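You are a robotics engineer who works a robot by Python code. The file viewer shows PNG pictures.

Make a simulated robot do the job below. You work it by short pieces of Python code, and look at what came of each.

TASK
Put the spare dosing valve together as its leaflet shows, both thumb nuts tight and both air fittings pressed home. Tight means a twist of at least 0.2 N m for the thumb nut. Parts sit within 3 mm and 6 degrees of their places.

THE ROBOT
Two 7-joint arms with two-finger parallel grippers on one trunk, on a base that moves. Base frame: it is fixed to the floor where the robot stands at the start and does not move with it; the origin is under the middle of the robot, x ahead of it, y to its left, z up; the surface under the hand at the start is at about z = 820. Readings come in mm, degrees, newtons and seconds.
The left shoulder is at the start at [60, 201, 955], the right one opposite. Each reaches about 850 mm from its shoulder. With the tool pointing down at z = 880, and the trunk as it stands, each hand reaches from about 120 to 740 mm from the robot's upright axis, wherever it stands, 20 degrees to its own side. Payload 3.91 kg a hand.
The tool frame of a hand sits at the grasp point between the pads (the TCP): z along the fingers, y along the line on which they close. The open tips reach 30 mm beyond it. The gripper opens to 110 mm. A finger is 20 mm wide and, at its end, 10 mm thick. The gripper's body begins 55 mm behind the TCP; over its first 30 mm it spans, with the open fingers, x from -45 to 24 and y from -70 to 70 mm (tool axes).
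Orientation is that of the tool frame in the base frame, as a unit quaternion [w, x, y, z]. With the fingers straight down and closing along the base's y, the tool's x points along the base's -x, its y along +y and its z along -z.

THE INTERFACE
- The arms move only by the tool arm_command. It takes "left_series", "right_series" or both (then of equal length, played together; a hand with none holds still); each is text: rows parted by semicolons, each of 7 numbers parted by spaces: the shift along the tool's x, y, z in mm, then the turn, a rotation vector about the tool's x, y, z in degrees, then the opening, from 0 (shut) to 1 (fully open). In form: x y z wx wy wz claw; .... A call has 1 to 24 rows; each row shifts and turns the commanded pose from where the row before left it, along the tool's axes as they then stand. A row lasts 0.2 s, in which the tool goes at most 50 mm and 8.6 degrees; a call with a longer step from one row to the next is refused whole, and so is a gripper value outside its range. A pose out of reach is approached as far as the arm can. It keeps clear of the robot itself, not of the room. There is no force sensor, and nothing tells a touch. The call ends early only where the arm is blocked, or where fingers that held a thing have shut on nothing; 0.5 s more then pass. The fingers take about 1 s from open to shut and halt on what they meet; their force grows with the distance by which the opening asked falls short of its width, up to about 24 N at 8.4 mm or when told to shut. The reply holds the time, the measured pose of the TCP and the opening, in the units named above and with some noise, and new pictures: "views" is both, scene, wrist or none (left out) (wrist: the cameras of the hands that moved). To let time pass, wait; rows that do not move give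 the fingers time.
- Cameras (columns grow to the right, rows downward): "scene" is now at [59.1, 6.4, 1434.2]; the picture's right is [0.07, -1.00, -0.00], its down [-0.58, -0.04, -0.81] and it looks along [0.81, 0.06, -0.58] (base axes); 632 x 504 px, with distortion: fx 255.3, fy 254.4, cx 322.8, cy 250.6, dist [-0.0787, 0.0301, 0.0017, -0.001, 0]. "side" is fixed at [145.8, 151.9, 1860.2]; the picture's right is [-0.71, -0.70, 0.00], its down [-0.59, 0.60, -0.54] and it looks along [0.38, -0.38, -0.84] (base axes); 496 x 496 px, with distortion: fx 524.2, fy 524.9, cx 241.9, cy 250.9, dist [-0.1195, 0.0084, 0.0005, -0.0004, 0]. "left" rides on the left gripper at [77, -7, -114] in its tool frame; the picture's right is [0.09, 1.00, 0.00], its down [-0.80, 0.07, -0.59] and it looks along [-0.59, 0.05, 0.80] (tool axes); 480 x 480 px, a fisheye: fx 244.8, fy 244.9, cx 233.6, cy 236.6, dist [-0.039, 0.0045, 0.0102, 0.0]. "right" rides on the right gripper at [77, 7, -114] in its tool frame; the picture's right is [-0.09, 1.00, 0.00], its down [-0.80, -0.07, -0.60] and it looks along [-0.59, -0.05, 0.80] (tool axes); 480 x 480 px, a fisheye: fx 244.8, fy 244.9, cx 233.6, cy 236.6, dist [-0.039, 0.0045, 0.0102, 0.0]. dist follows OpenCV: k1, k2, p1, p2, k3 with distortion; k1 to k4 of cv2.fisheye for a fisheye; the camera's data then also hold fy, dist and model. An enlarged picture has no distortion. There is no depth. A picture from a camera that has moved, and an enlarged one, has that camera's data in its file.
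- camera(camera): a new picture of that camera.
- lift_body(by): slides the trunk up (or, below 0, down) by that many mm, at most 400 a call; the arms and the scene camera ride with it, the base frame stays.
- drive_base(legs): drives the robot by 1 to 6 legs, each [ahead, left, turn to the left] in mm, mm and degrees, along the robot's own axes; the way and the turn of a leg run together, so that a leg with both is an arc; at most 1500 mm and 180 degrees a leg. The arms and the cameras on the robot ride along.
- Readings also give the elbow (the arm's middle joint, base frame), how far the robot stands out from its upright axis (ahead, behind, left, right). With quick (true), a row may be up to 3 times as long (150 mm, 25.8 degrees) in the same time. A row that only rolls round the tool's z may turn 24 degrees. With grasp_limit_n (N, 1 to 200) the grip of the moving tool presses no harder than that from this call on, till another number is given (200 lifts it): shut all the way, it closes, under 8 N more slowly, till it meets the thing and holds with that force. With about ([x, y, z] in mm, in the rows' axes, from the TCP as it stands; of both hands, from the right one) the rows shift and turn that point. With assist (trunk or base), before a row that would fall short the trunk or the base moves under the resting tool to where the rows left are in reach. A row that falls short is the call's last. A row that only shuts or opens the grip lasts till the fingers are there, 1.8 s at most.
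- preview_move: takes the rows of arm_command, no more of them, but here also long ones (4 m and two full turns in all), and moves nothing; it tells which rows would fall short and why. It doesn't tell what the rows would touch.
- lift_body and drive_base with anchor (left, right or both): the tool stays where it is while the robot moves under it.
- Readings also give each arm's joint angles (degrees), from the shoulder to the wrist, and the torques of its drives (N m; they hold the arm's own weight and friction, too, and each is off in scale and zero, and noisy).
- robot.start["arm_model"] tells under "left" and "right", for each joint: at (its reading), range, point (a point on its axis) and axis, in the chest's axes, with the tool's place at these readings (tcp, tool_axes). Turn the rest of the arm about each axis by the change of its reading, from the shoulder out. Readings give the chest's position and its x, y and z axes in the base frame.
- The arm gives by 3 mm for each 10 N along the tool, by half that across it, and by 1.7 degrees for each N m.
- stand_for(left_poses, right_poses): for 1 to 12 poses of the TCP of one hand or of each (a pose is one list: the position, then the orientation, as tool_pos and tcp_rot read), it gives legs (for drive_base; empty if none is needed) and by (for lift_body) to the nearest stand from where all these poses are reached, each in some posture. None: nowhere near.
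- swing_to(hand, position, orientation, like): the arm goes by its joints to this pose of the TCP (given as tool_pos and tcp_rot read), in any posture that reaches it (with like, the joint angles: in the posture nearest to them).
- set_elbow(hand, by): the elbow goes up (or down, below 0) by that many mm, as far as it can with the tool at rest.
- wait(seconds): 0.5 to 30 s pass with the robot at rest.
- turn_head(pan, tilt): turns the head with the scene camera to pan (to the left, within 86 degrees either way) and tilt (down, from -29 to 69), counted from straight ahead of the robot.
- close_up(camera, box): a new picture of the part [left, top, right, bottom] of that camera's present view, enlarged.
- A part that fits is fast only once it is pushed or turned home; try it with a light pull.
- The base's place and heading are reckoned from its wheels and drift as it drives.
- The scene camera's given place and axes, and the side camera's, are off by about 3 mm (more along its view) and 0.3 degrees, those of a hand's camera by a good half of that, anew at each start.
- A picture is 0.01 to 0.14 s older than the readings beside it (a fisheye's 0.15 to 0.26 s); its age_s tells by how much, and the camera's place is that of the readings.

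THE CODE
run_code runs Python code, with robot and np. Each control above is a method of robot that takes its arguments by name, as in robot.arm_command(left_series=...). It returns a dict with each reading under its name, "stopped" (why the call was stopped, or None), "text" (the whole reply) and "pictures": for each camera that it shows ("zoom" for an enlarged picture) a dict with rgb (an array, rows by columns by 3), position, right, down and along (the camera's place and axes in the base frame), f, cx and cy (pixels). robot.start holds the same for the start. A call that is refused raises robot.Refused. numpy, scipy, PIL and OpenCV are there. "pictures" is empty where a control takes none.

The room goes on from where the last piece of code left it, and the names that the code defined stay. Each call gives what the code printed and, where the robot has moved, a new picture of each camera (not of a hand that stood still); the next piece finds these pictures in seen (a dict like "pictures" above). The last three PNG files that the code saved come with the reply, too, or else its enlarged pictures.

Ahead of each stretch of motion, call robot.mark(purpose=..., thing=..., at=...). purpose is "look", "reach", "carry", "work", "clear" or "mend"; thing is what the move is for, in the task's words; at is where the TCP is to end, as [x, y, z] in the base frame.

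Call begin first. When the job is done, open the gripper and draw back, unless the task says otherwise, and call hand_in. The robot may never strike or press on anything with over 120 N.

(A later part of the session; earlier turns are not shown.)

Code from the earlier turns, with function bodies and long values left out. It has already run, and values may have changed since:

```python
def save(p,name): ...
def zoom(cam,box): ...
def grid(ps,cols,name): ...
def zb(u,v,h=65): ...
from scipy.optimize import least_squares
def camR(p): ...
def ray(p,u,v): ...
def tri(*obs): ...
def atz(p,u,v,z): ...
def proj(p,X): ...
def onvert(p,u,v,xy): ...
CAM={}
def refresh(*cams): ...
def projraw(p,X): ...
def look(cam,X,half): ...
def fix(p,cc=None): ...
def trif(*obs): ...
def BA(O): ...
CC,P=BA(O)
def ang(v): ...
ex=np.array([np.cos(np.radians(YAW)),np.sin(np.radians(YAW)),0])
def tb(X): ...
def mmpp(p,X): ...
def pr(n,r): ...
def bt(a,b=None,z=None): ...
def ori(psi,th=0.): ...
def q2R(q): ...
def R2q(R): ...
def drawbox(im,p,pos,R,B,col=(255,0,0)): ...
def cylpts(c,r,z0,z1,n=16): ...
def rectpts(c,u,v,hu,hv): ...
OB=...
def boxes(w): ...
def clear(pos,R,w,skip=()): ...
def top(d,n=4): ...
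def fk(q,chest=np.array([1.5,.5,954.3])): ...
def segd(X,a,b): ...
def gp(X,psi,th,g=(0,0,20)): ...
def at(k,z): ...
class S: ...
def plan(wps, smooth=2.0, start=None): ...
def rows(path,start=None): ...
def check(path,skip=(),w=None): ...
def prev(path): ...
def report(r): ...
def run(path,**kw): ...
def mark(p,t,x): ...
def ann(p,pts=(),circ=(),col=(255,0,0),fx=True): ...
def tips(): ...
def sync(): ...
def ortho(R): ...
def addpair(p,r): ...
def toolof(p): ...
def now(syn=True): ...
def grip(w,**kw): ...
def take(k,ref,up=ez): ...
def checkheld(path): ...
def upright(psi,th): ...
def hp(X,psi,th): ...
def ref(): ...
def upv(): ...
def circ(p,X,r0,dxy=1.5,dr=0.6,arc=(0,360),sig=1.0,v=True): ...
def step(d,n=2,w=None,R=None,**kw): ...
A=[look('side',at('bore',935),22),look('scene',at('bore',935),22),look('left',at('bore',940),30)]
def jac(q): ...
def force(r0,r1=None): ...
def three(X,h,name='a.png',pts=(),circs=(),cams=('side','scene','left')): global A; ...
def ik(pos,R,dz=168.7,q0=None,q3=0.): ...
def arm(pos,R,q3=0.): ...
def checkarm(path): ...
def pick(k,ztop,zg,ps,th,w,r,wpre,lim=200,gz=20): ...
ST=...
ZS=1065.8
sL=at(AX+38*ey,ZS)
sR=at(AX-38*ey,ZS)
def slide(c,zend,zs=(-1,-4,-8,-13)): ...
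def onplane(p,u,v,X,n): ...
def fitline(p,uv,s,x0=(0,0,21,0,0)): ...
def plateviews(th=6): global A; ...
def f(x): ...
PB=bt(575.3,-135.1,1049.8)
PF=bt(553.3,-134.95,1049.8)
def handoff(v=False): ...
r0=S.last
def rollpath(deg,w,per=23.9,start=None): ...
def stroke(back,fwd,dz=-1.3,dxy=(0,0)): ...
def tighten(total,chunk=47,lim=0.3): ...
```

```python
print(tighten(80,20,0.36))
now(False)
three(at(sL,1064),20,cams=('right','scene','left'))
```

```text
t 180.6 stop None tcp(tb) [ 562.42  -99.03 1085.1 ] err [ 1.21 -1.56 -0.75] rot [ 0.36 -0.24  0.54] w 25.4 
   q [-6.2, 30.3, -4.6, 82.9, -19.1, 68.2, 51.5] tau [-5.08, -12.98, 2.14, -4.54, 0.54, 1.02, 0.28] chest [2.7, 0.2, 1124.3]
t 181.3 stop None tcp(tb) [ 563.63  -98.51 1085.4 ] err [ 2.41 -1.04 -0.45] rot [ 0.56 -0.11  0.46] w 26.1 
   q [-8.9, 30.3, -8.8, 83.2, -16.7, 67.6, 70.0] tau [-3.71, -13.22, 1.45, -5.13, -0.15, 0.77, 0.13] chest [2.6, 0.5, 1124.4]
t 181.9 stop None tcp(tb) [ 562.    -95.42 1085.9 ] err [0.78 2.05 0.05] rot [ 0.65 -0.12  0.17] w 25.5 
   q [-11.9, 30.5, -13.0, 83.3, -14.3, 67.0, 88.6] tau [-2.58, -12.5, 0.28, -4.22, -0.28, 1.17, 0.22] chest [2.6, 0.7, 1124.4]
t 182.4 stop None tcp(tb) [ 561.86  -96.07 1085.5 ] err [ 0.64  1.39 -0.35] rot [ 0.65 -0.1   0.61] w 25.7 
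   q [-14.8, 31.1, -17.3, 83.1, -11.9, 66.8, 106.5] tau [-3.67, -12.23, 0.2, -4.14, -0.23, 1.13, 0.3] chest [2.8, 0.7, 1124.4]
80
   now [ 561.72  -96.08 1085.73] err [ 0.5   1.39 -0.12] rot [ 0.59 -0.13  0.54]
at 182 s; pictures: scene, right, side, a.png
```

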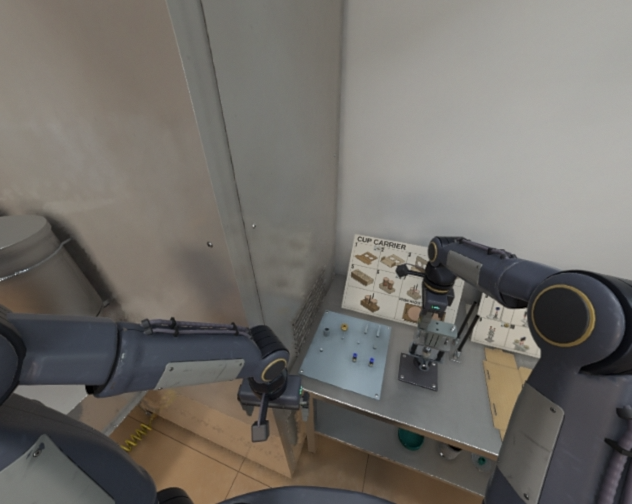

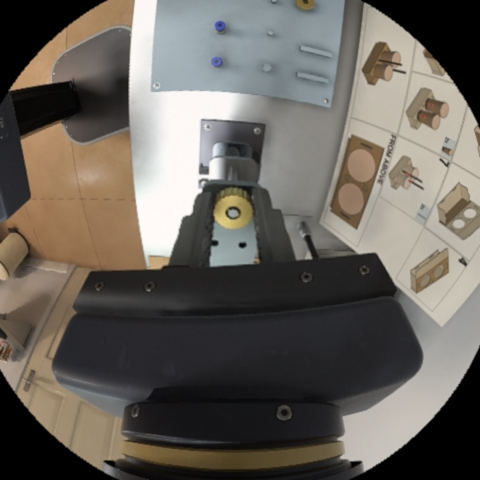

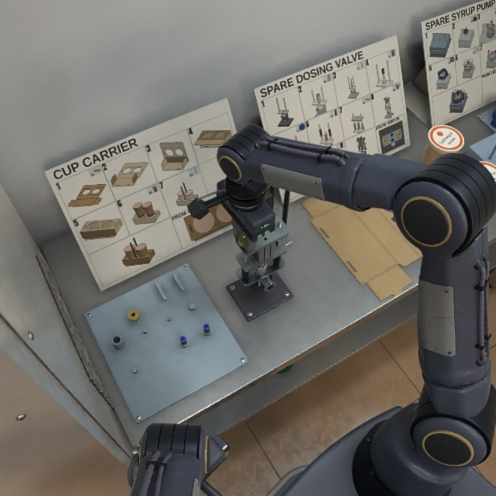

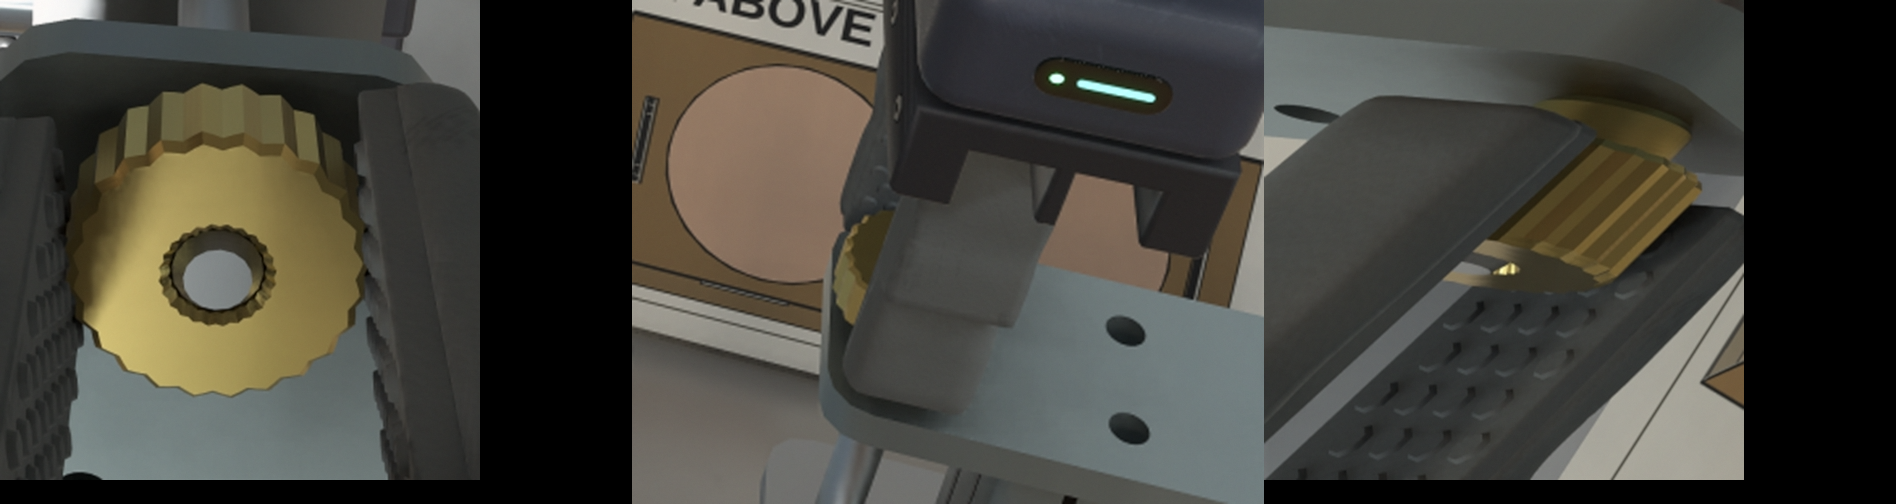

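```python
b4=[look('left',at(sL,1060),12),look('side',at(sL,1062),12)]
run([(S.pos+bt(1.6,0.6,0),S.R,0)]+rollpath(37.5,0,start=(S.pos+bt(1.6,0.6,0),S.R)));now(False);refresh()
grid(b4+[look('left',at(sL,1060),12),look('side',at(sL,1062),12)],2,'a.png')
```

```text
t 183.4 stop None tcp(tb) [ 563.26  -97.47 1085.  ] err [ 0.44 -0.6  -0.85] rot [ 0.19 -0.17  0.01] w 26.0 
   q [-19.6, 32.2, -24.6, 83.0, -8.1, 66.4, 141.7] tau [-4.85, -11.06, 1.34, -4.74, 0.21, 0.44, 0.11] chest [3.0, 0.5, 1124.8]
   now [ 562.23  -97.23 1085.25] err [-0.59 -0.36 -0.6 ] rot [ 0.15 -0.2  -0.02]
at 183 s; pictures: scene, right, side, a.png
```

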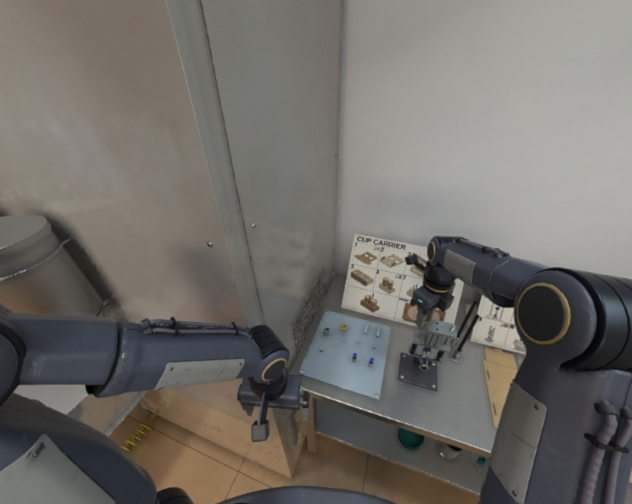

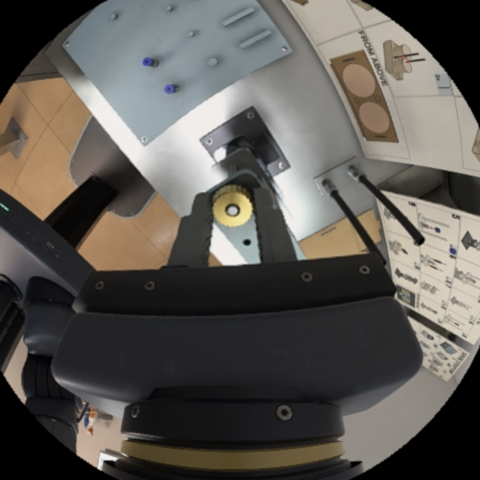

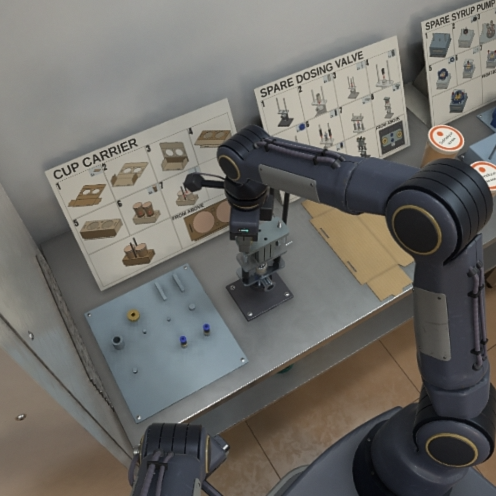

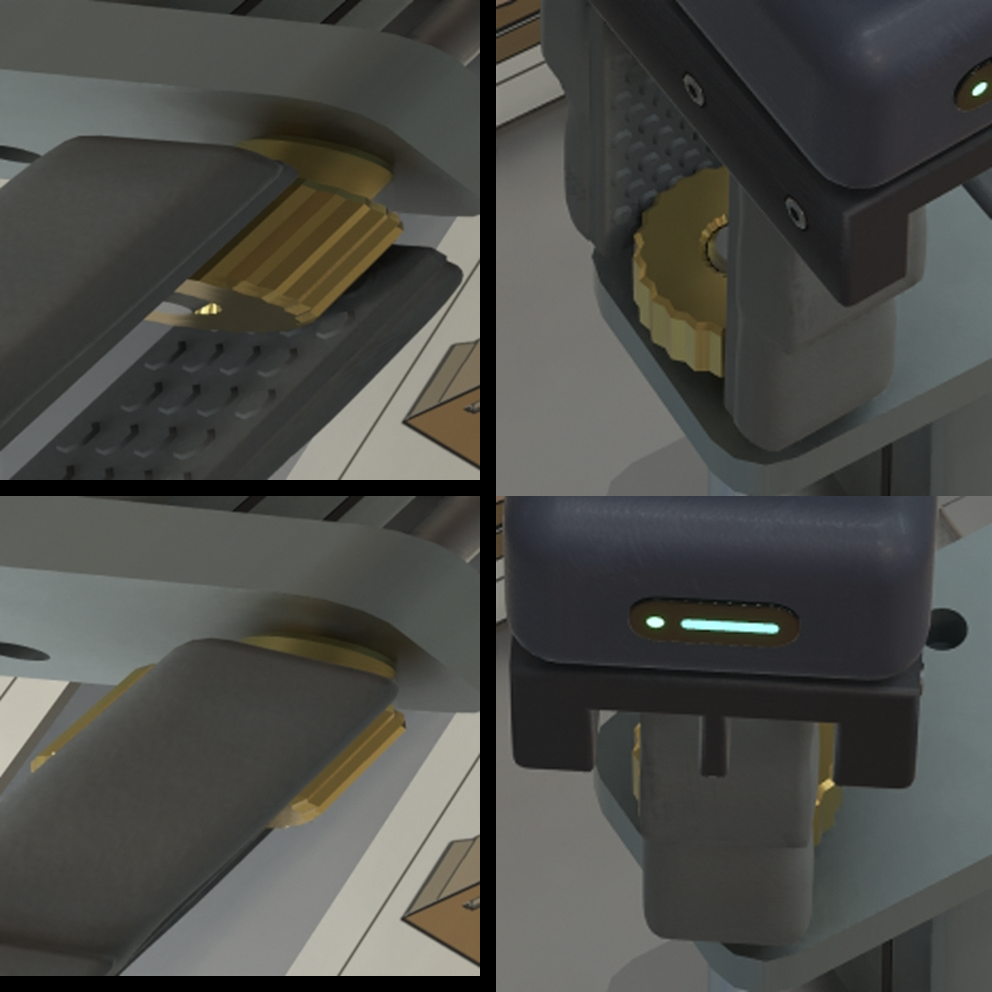

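```python
mark('clear','first thumb nut',S.pos+[0,0,35])
grip(40);now()
OB['nutL']=cylpts(sL,13.5,1050,1066)
gN,RN=gp(at('nutA',841.7),205,0,(-0.9,0.2,20))
path=plan([(S.pos+[0,0,30],S.R,40,18),(bt(590,-20,1108),ori(105),42,32),(gN+bt(-8,-15,110),ori(180),44,34),(gN+[0,0,24],RN,44,22)])
a=check(path[1:]);b=checkarm(path);print(top(clear(gN,RN,42)),arm(gN,RN))
assert a>4 and b>65
mark('reach','second thumb nut',gN);run(path);now()
three(P['nutA'],35,circs=[(P['nutA'],13.3)],cams=('right','side','scene'))
grid(b4+[look('left',at(sL,1060),12),look('side',at(sL,1062),12)],2,'b.png')
```

```text
t 184.2 stop None tcp(tb) [ 561.93  -95.95 1083.9 ] err [-0.89  0.91 -1.95] rot [ 0.13 -0.08  0.11] w 39.6 
   q [-19.6, 32.3, -24.5, 83.0, -8.1, 66.3, 141.9] tau [-4.78, -12.42, 1.13, -5.98, -0.06, -0.08, 0.01] chest [2.9, 0.5, 1124.7]
   now [ 562.3   -95.39 1084.47] err [-0.52  1.47 -1.39] rot [ 0.16 -0.17 -0.04]
22 rows; clear [('nutL', 4.6), ('cylIn', 10.4), ('studL', 14.1), ('nutA', 16.3), ('cup', 24.2)]
   arm: forearm-stud 162 ikerr 0.0 q4min 34.0 q6max 77.0 q7 11.0 152.0
[('tray', 5.1), ('nutA', 7.0), ('cup', 22.0), ('pinA', 27.5)] (array([-13.,  85.,  -0.,  32., -21.,  69.,  11.]), np.float64(0.0), 153)
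t 189.2 stop None tcp(tb) [645.61 133.86 887.  ] err [-0.71 -0.42  1.3 ] rot [0.25 0.33 0.15] w 42.9 
   q [-12.3, 81.5, 5.1, 34.5, -25.8, 70.9, 12.8] tau [-7.43, -20.94, 1.73, -5.25, -0.02, -0.05, 0.07] chest [2.2, 0.7, 1124.4]
   now [646.44 134.02 886.99] err [ 0.12 -0.26  1.29] rot [ 0.22  0.32 -0.03]
at 189 s; pictures: scene, right, side, a.png, b.png
```

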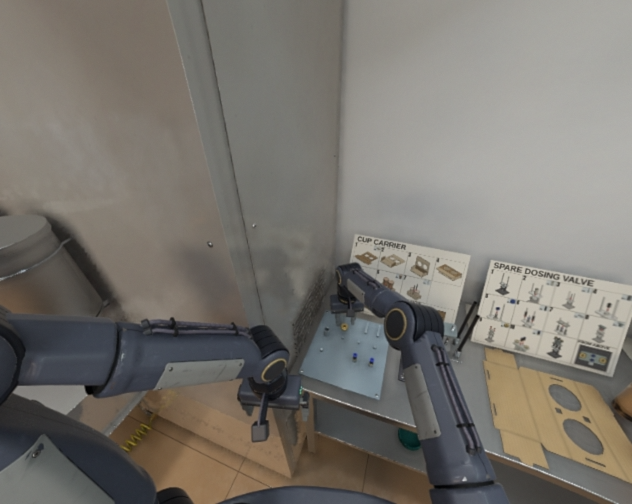

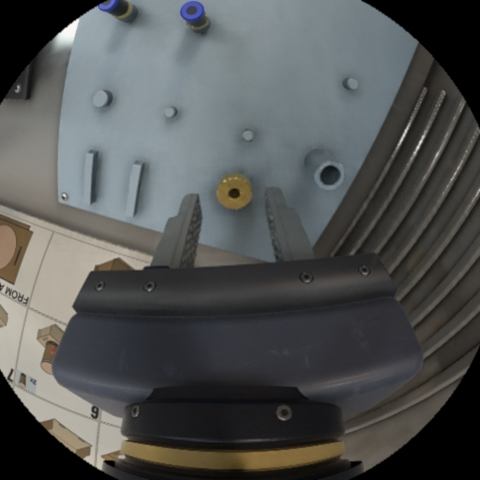

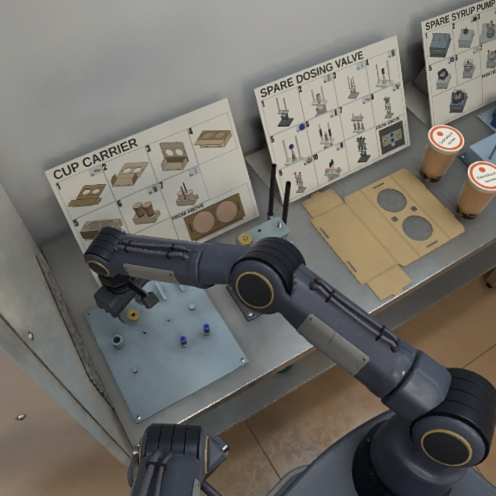

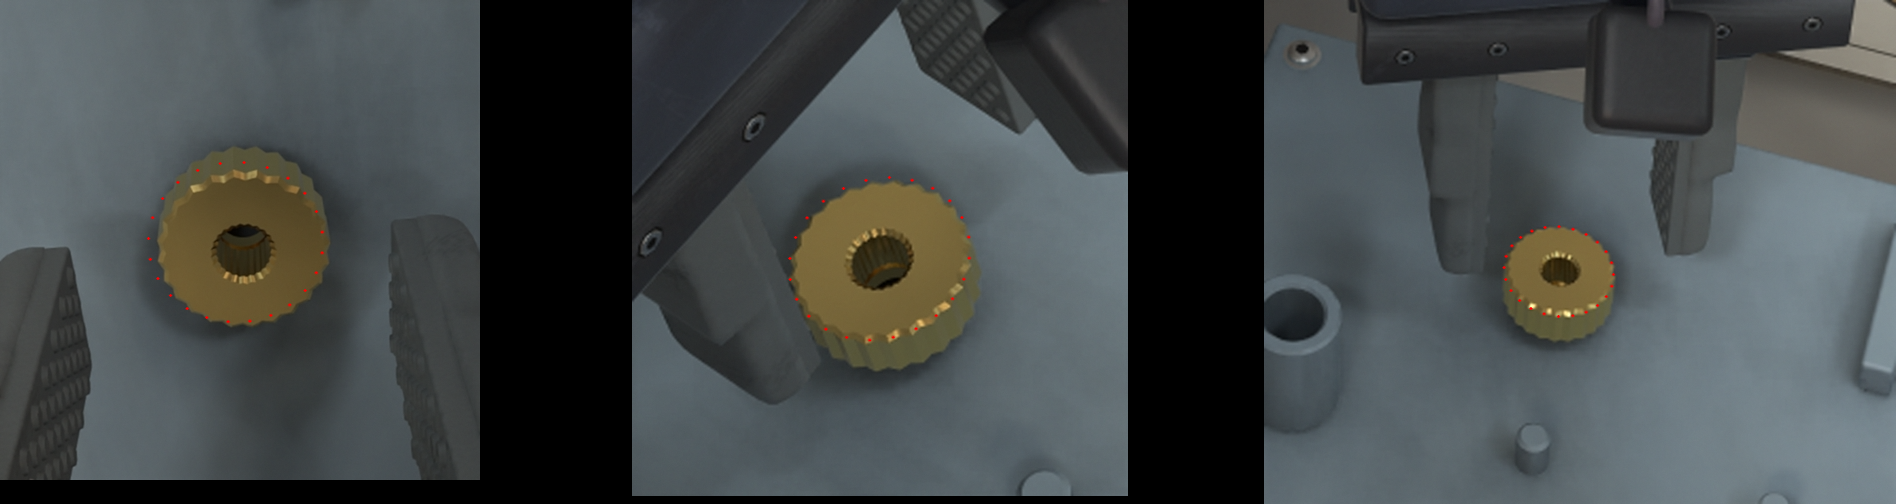

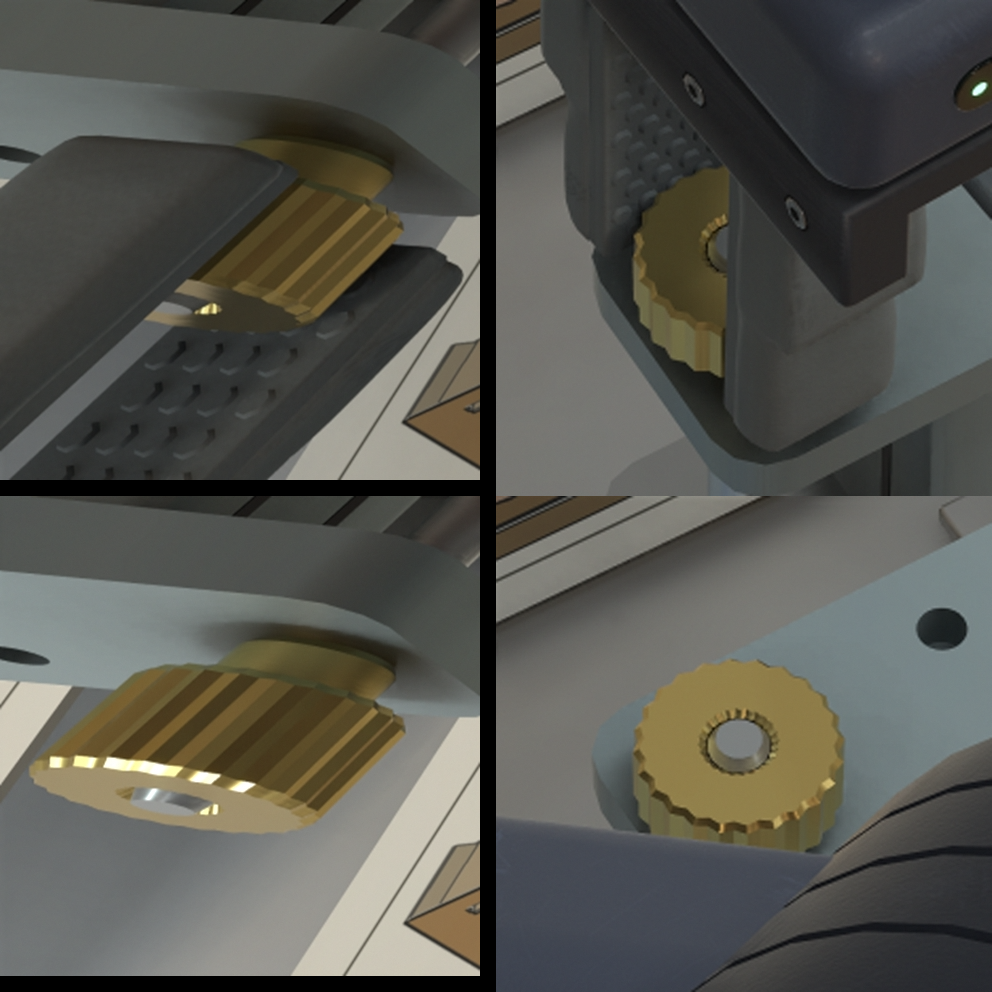

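```python
c=atz(fix(A[0]),243.5,253.5,841.7);print(tb(c))
gN,RN=gp(c,205,0,(-0.9,0.2,20))
path=plan([(gN,RN,38,8)],1.5);assert check(path)>3;run(path);now()
run([(S.pos,S.R,33),(S.pos,S.R,0)]);now()
three(P['nutA'],25,circs=[(S.pos+S.R@[-0.9,0.2,20],13.3)],cams=('right','side','scene'))
```

```text
[647.86 136.47 841.7 ]
5 rows; clear [('nutA', 4.3), ('tray', 5.1), ('cup', 22.9), ('pinA', 28.3), ('rails', 43.4)]
t 191.6 stop None tcp(tb) [645.2  135.41 860.  ] err [-1.93 -0.5  -1.7 ] rot [-0.32 -0.12  0.15] w 36.6 
   q [-12.0, 84.4, 4.4, 33.5, -26.2, 68.9, 13.1] tau [-6.82, -21.72, 1.67, -5.51, -0.03, -0.01, -0.03] chest [2.1, 0.7, 1124.4]
   now [643.42 136.05 860.77] err [-3.71  0.14 -0.93] rot [-0.43 -0.05  0.02]
t 192.4 stop None tcp(tb) [647.15 135.09 860.2 ] err [ 3.72 -0.96 -0.57] rot [0.07 0.04 0.02] w 25.8 
   q [-12.0, 84.6, 4.4, 33.0, -26.2, 69.3, 13.0] tau [-7.53, -21.6, 1.66, -5.2, -0.05, -0.04, 0.03] chest [2.2, 0.7, 1124.4]
   now [644.89 134.82 861.38] err [ 1.47 -1.23  0.61] rot [ 0.01 -0.    0.01]
at 192 s; pictures: scene, right, side, a.png
```

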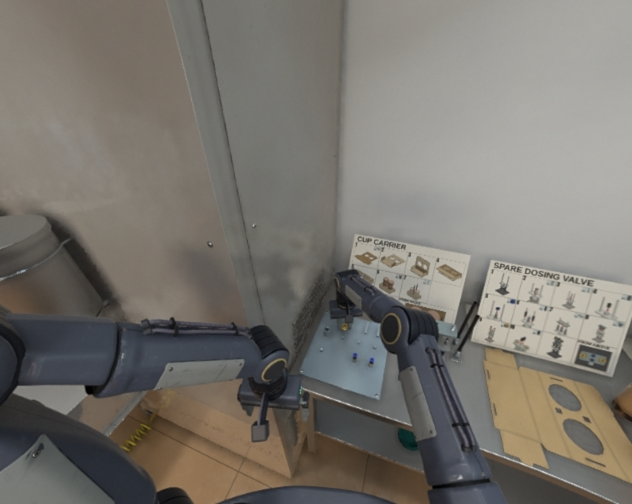

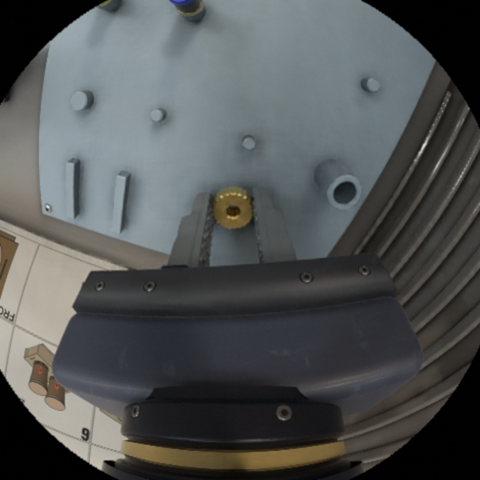

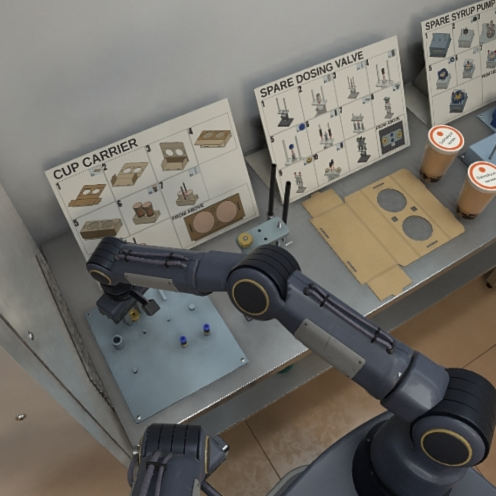

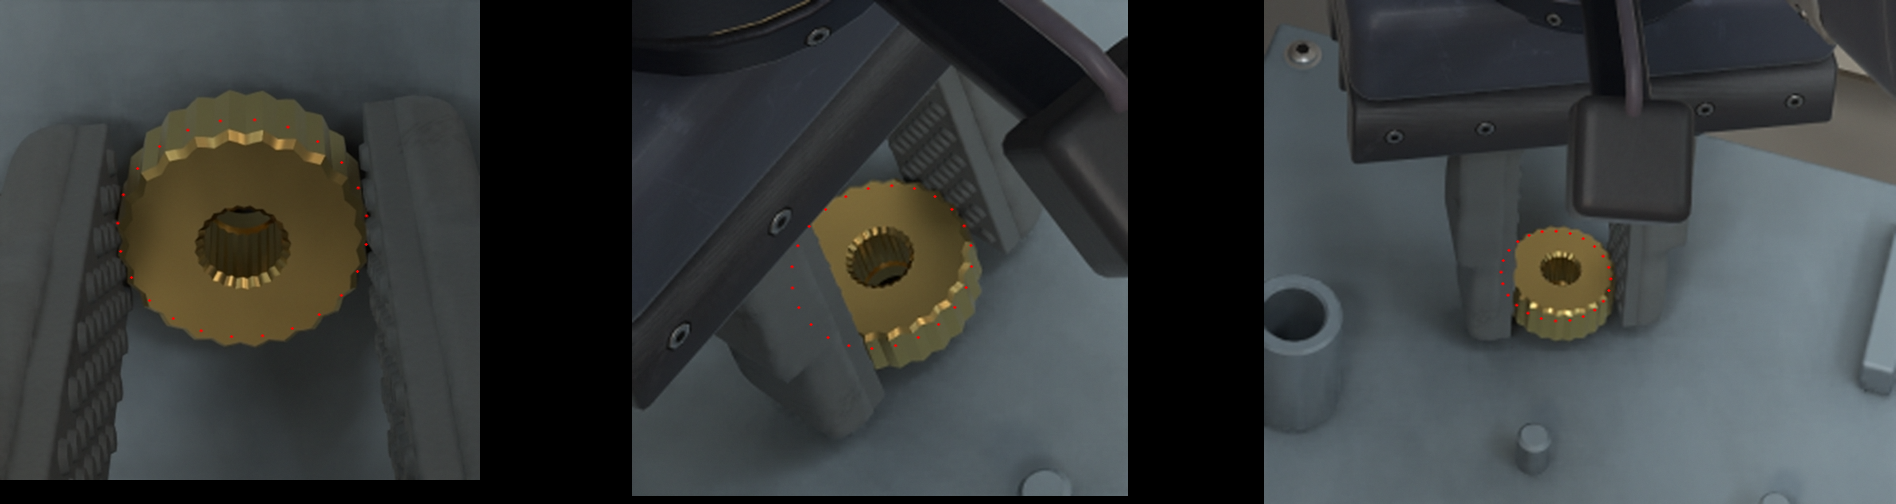

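```python
c=atz(fix(A[0]),243,246,841.7)
take('nutA',c);S.up=np.array([0,0,-1.])
T=sR+bt(-1.5,-0.3,0)
wps=[(S.pos+[0,0,15],S.R,0,12),(*hp(at(c,915)-10*ex,222,0),0,32),(*hp(bt(598,-20,1090),300,0),0,38),(*hp(bt(574,-115,1104),342,0),0,30),(*hp(at(T,1099),360,0),0,22),(*hp(at(T,1087.5),360,0),0,7)]
path=plan(wps);a=check(path,w=26);checkheld(path[:-3]);b=checkarm(path);assert a>4 and b>65
mark('carry','second thumb nut',hp(at(sR,1072),360,0)[0])
run(path);now();print(tb(ref()),tb(upv())*57.3)
def handoff(v=False,o0=np.zeros(3)):
    ds=[]
    for X in(PB,PF):
        h=look('right',X,8);c_,_=circ(h,X+o0,3.3,dxy=3.6,dr=0,v=v);ds.append(c_-X)
    print('   hand-camera offset',tb(ds[0]),tb(ds[1]));return np.mean(ds,0)
o=handoff(True,bt(-2,0,0));print('stud-nut',tb(sR+o-ref()))
three(at(sR,1072),30,circs=[(sR,3)],cams=('right','side','scene'))
```

```text
held ref in tool [-2.28  0.2  19.67] up [   0.22   -0.71 -100.  ]
25 rows; clear [('tray', 5.6), ('studR', 14.3), ('nutL', 20.6), ('studL', 22.0), ('pinA', 25.2)]
   held clear [('nutL', 17.6), ('studR', 17.8), ('studL', 19.1), ('pinA', 25.4)]
   arm: forearm-stud 156 ikerr 0.0 q4min 33.0 q6max 78.0 q7 -164.0 12.0
t 198.2 stop None tcp(tb) [ 566.2  -174.62 1108.5 ] err [ 1.77 -1.47 -0.41] rot [ 0.34  0.04 -0.1 ] w 25.8 
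   q [29.9, 29.3, 37.1, 81.3, -37.7, 78.7, -152.8] tau [-4.91, -14.53, 3.98, -4.99, -0.12, -0.12, 0.04] chest [1.5, 0.1, 1124.3]
t 198.7 stop None tcp(tb) [ 566.77 -173.23 1105.3 ] err [ 2.33 -0.08 -1.87] rot [0.34 0.04 0.01] w 25.8 
   q [29.9, 29.4, 37.0, 81.5, -37.8, 78.4, -152.7] tau [-4.39, -14.53, 3.93, -5.09, -0.07, -0.19, 0.03] chest [1.5, 0.1, 1124.3]
   now [ 566.52 -175.51 1106.21] err [ 2.09 -2.36 -0.97] rot [ 0.34 -0.1  -0.04]
[ 564.28 -175.6  1086.53] [-0.1  -0.34 57.3 ]
   circ right [ 572.19 -135.67 1049.8 ] d [-1.11 -0.57] r 3.30 score 5.87
   circ right [ 550.28 -135.7  1049.8 ] d [-1.02 -0.75] r 3.30 score 6.92
   hand-camera offset [-3.11 -0.57  0.  ] [-3.02 -0.75  0.  ]
stud-nut [ -3.69   1.89 -20.73]
at 199 s; pictures: scene, right, side, a.png
```

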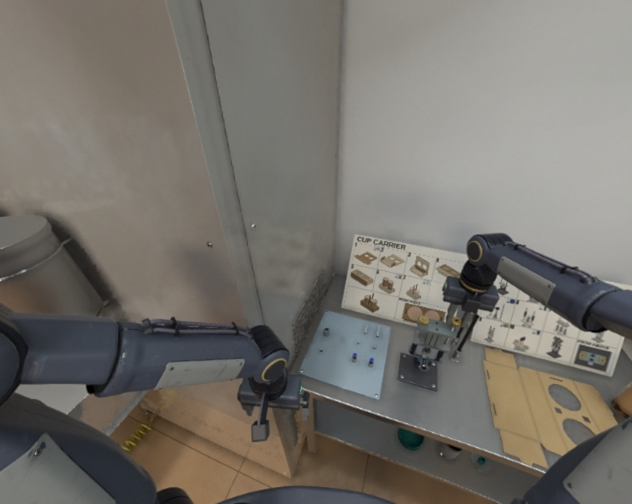

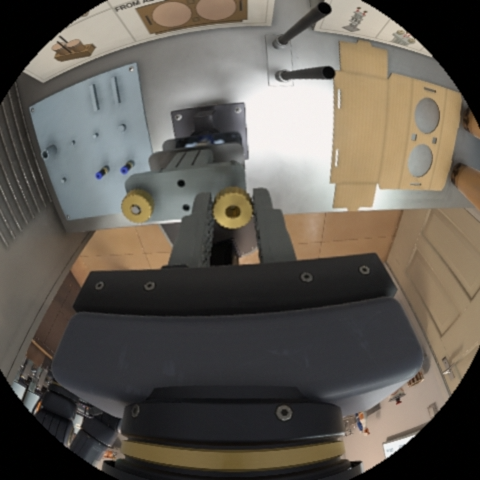

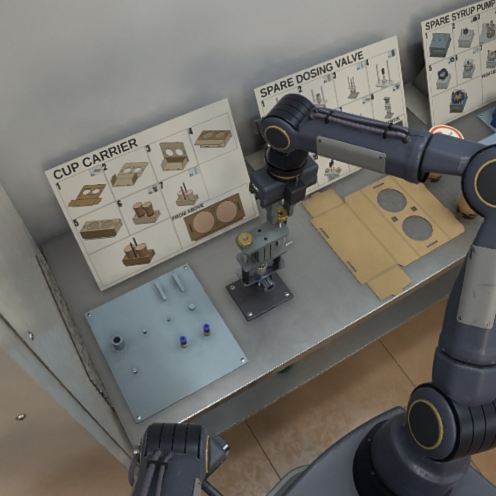

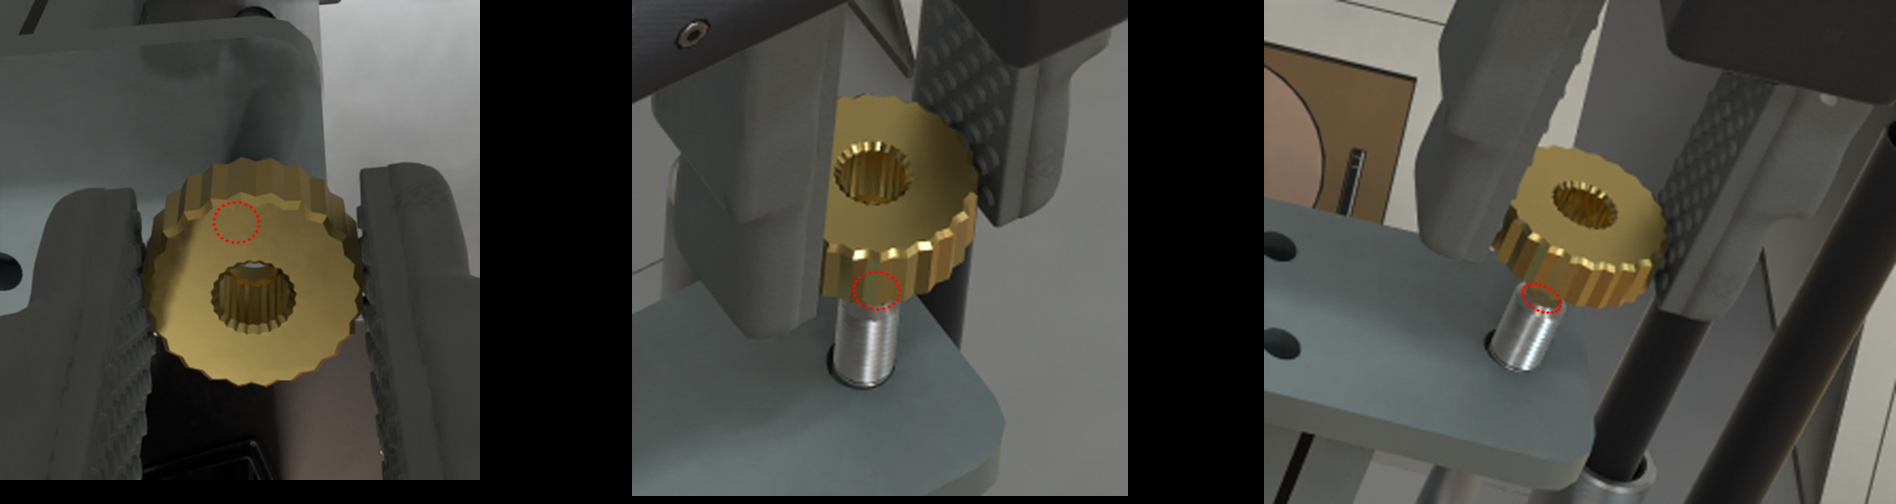

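```python
def handoff3(feats,o0=np.zeros(3),dxy=3.0):
    obs=[]
    for X,r_ in feats:
        h=look('right',X+o0,8);c_,_=circ(h,X+o0,r_,dxy=dxy,dr=0,v=False);q=fix(h);obs.append((q,proj(q,c_)[0]))
        if len(obs)==1:o0=c_-X;dxy=1.5
    s=least_squares(lambda t:np.concatenate([proj(q,X+t)[0]-uv for (X,_),(q,uv) in zip(feats,obs)]),np.zeros(3));print('   offset3',tb(s.x),'res',s.fun);return s.x
FE=[(PB,3.3),(PF,3.3),(sL,2.95)]
o=handoff3(FE,o);d=sR+o-ref();print('stud-nut',tb(d))
N,e=trif((A[1],241.5,173),(A[2],321,205));QR,_=trif((ST[3],242,258),(ST[5],286,267));pr('nut',(N,e));print(tb(QR),tb(QR-N))
for z in(1086,1087):print(z,tb(atz(fix(A[1]),241.5,173,z)-atz(fix(ST[3]),242,258,ZS)),tb(atz(fix(A[2]),321,205,z)-atz(fix(ST[5]),286,267,ZS)))
```

```text
offset3 [-3.97  0.04 -2.43] res [ 0.39 -1.55 -1.29 -2.75  0.8   4.03]
stud-nut [ -4.6    2.58 -23.16]
nut [ 505.9  -311.98 1085.26] table [ 568.21 -174.38 1085.26] [0.31 0.31]
[ 565.   -173.52 1063.98] [ -3.21   0.86 -21.28]
1086 [ 3.78 -1.25 20.2 ] [ 4.24 -1.31 20.2 ]
1087 [ 3.18 -0.79 21.2 ] [ 3.25 -0.94 21.2 ]
at 199 s; pictures: 852_zoom.png, 853_zoom.png, 854_zoom.png
```

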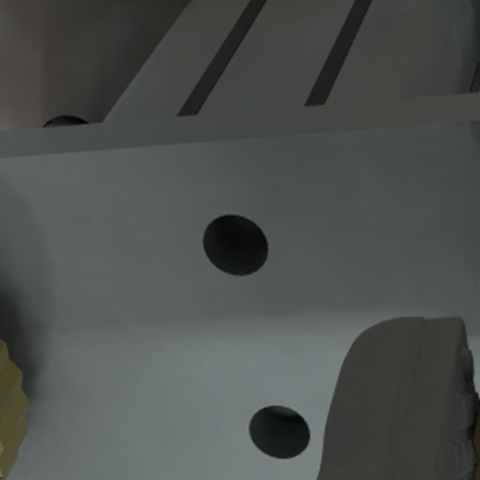

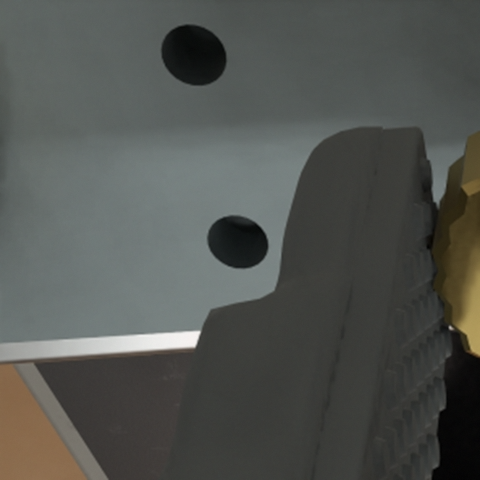

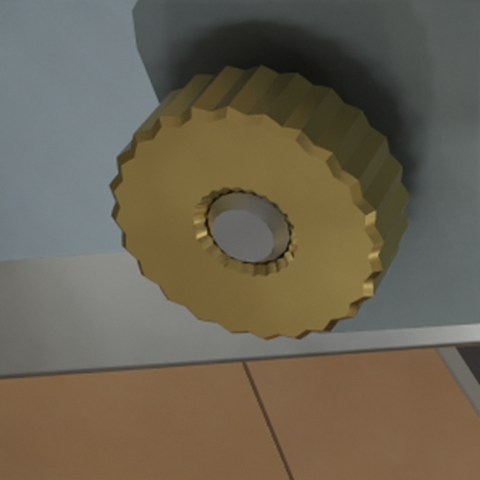

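```python
R=upright(360,0);step(ref()+bt(-3.3,1.1,-2.6)-R@S.g-S.pos,R=R);o=handoff(False,bt(-3,0,0));print('stud-nut',tb(sR+o-ref()))
three(at(sR,1072),30,circs=[(sR,3)],cams=('side','scene'))
```

```text
t 199.4 stop None tcp(tb) [ 563.53 -174.69 1101.2 ] err [ 0.27 -0.4  -2.4 ] rot [-0.   -0.    0.01] w 25.8 
   q [29.7, 29.2, 36.9, 82.5, -38.2, 78.0, -152.1] tau [-4.83, -15.22, 3.82, -5.02, -0.13, -0.11, 0.04] chest [1.5, 0.2, 1124.3]
   now [ 563.66 -172.55 1103.62] err [0.4  1.74 0.02] rot [ 0.01 -0.06  0.1 ]
   ref [ 561.4  -172.75 1083.95] up [-0.06 -0.01 57.3 ]
   hand-camera offset [-4.83  1.74  0.  ] [-4.77  1.53  0.  ]
stud-nut [ -2.55   1.34 -18.15]
at 199 s; pictures: scene, side, a.png
```

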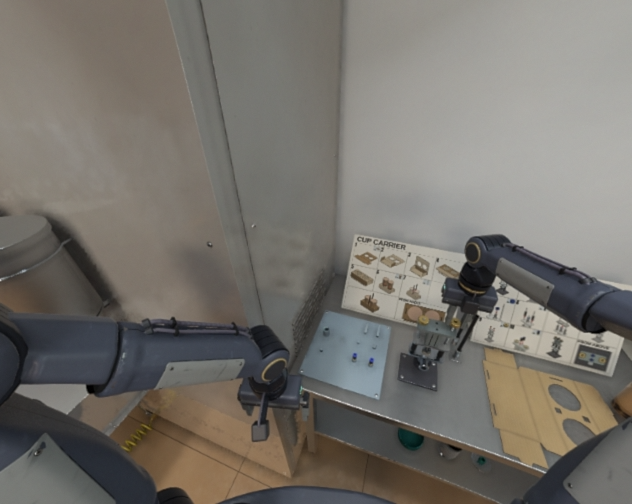

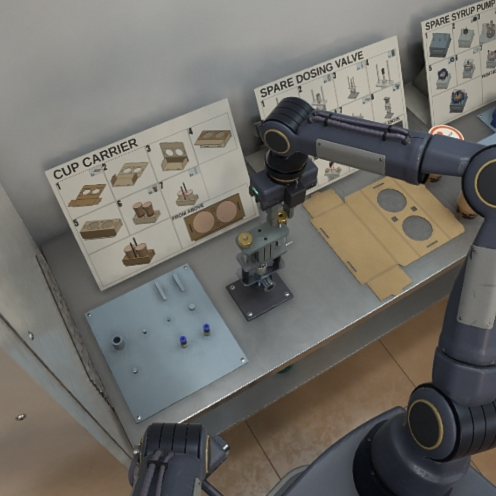

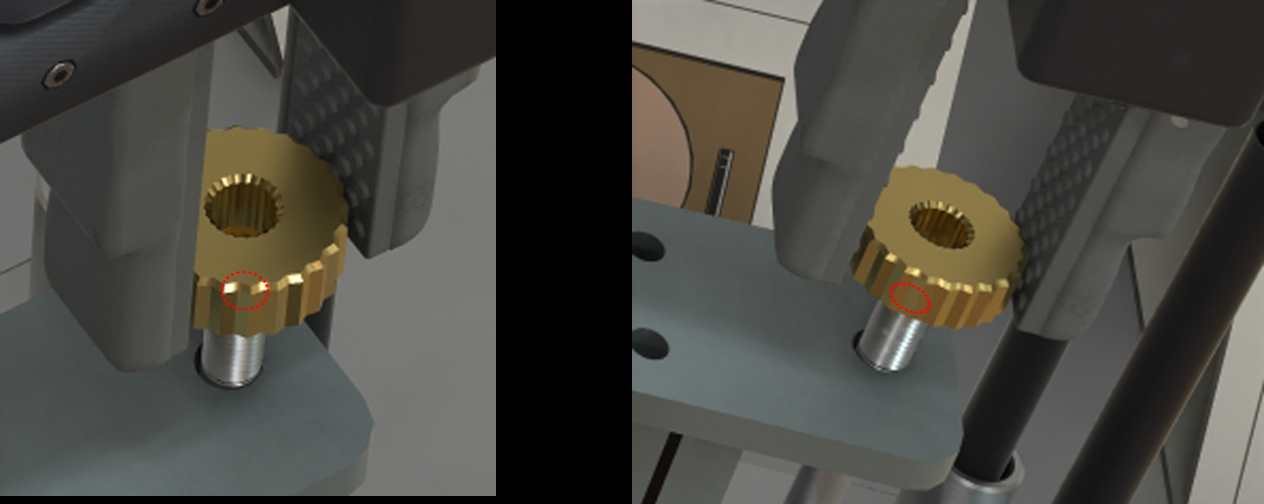

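```python
cp=fix(dict(CAM['right'],cam='right'))['position'];pm=(PB+PF)/2
for z in(1080,1081,1082,1083,1084):
    dz=ref()[2]-z;X=cp+(pm+o-cp)*(pm[2]+dz-cp[2])/(pm[2]-cp[2])
    print(z,'nut-stud side',tb(atz(fix(A[0]),244,205,z)-atz(fix(ST[3]),242,258,ZS))[:2],'scene',tb(atz(fix(A[1]),310,225,z)-atz(fix(ST[5]),286,267,ZS))[:2],'hand',tb(ref()-(sR+X-pm))[:2])
three(at(sR,1072),30,circs=[(ref(),13.3),(ref(),5)],cams=('right',))
```

```text
1080 nut-stud side [ 2.91 -1.52] scene [ 4.89 -1.4 ] hand [ 0.65 -0.25]
1081 nut-stud side [ 2.32 -1.07] scene [ 3.91 -1.04] hand [ 1.13 -0.53]
1082 nut-stud side [ 1.73 -0.61] scene [ 2.94 -0.67] hand [ 1.61 -0.8 ]
1083 nut-stud side [ 1.13 -0.15] scene [ 1.97 -0.3 ] hand [ 2.09 -1.08]
1084 nut-stud side [0.54 0.31] scene [1.   0.06] hand [ 2.57 -1.35]
at 199 s; pictures: a.png
```

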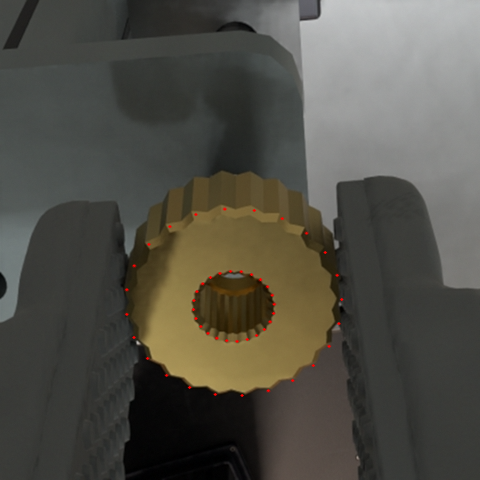

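```python
r0=S.last;d=bt(-1.7,0.5,0)
run([(S.pos+d+[0,0,z],S.R,0) for z in(0,-1,-4,-7)]);now(False);print(tb(ref()));F=force(r0)
if F[2]>-3:
    d=-at(F,0)*0.25
    run([(S.pos+d+[0,0,z],S.R,0) for z in(-3,-6)]);now(False);print(tb(ref()));F=force(r0)
three(at(sR,1064),25,cams=('right','side','scene'))
```

```text
t 200.6 stop None tcp(tb) [ 562.98 -173.39 1097.6 ] err [ 1.02 -1.34  0.98] rot [-0.08 -0.3  -0.1 ] w 25.8 
   q [30.1, 29.0, 36.7, 83.9, -38.4, 76.5, -151.6] tau [-3.98, -14.28, 4.09, -3.07, 0.55, 0.7, -0.03] chest [2.9, -1.1, 1124.1]
   now [ 561.93 -174.23 1097.4 ] err [-0.03 -2.18  0.78] rot [-0.1  -0.31 -0.13]
[ 559.77 -174.46 1077.72]
   pushes with (table axes) [-5.08  1.   -1.5 ]
t 201.2 stop None tcp(tb) [ 563.57 -173.24 1090.3 ] err [ 0.33 -0.94 -0.32] rot [-0.09 -0.19 -0.21] w 26.1 
   q [30.1, 29.7, 36.4, 84.1, -38.7, 75.8, -151.5] tau [-4.62, -13.0, 4.01, -3.93, 0.23, 0.23, 0.07] chest [2.5, -1.1, 1124.1]
   now [ 562.93 -173.58 1090.88] err [-0.31 -1.28  0.25] rot [-0.04 -0.11 -0.1 ]
[ 560.7  -173.79 1071.2 ]
   pushes with (table axes) [-2.11  1.15 -2.65]
at 201 s; pictures: scene, right, side, a.png
```

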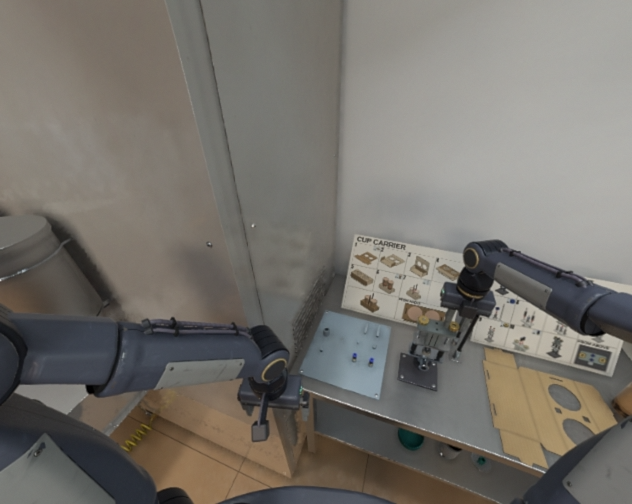

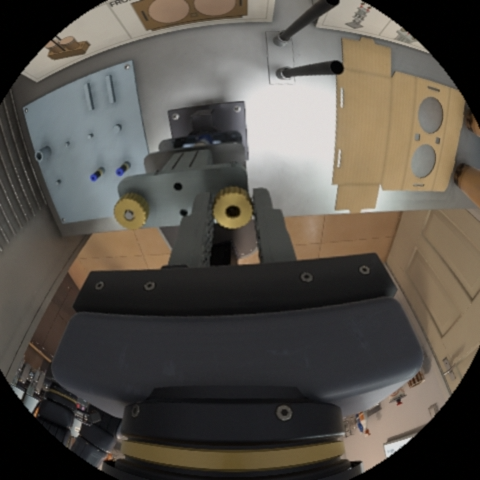

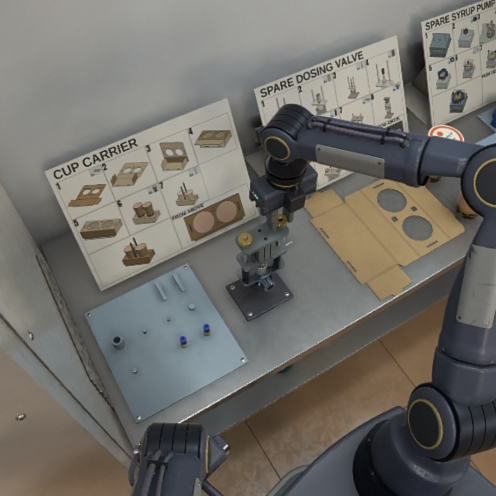

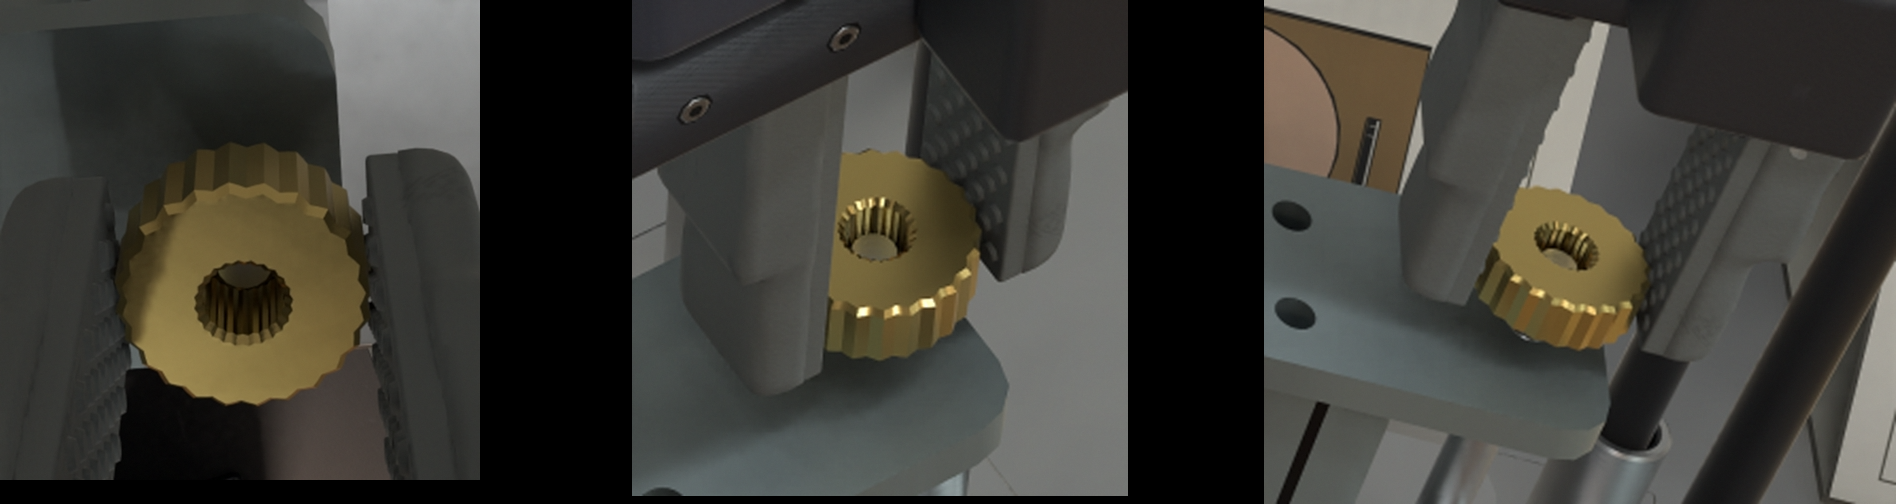

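```python
mark('work','second thumb nut',S.pos-[0,0,6])
p1=S.pos+bt(0,-0.2,-1.5)
path=[(p1,S.R,0)]+rollpath(333,0,start=(p1,S.R));prev(path)
run(path);now(False);print(tb(ref()));force(r0)
three(at(sR,1064),20,cams=('right','scene'))
```

```text
every row is in reach
t 204.6 stop None tcp(tb) [ 563.54 -172.73 1089.1 ] err [ 0.31 -0.23 -0.02] rot [0.21 0.14 0.13] w 26.3 
   q [-12.0, 27.8, -25.6, 84.0, -8.6, 66.9, 159.9] tau [-4.29, -10.72, 0.75, -4.55, -0.16, 0.44, 0.1] chest [2.5, -0.6, 1124.3]
   now [ 564.25 -172.84 1089.29] err [ 1.02 -0.34  0.17] rot [0.25 0.07 0.05]
[ 562.3  -173.98 1069.62]
   pushes with (table axes) [-1.38 -2.67 -5.35]
at 205 s; pictures: scene, right, side, a.png
```

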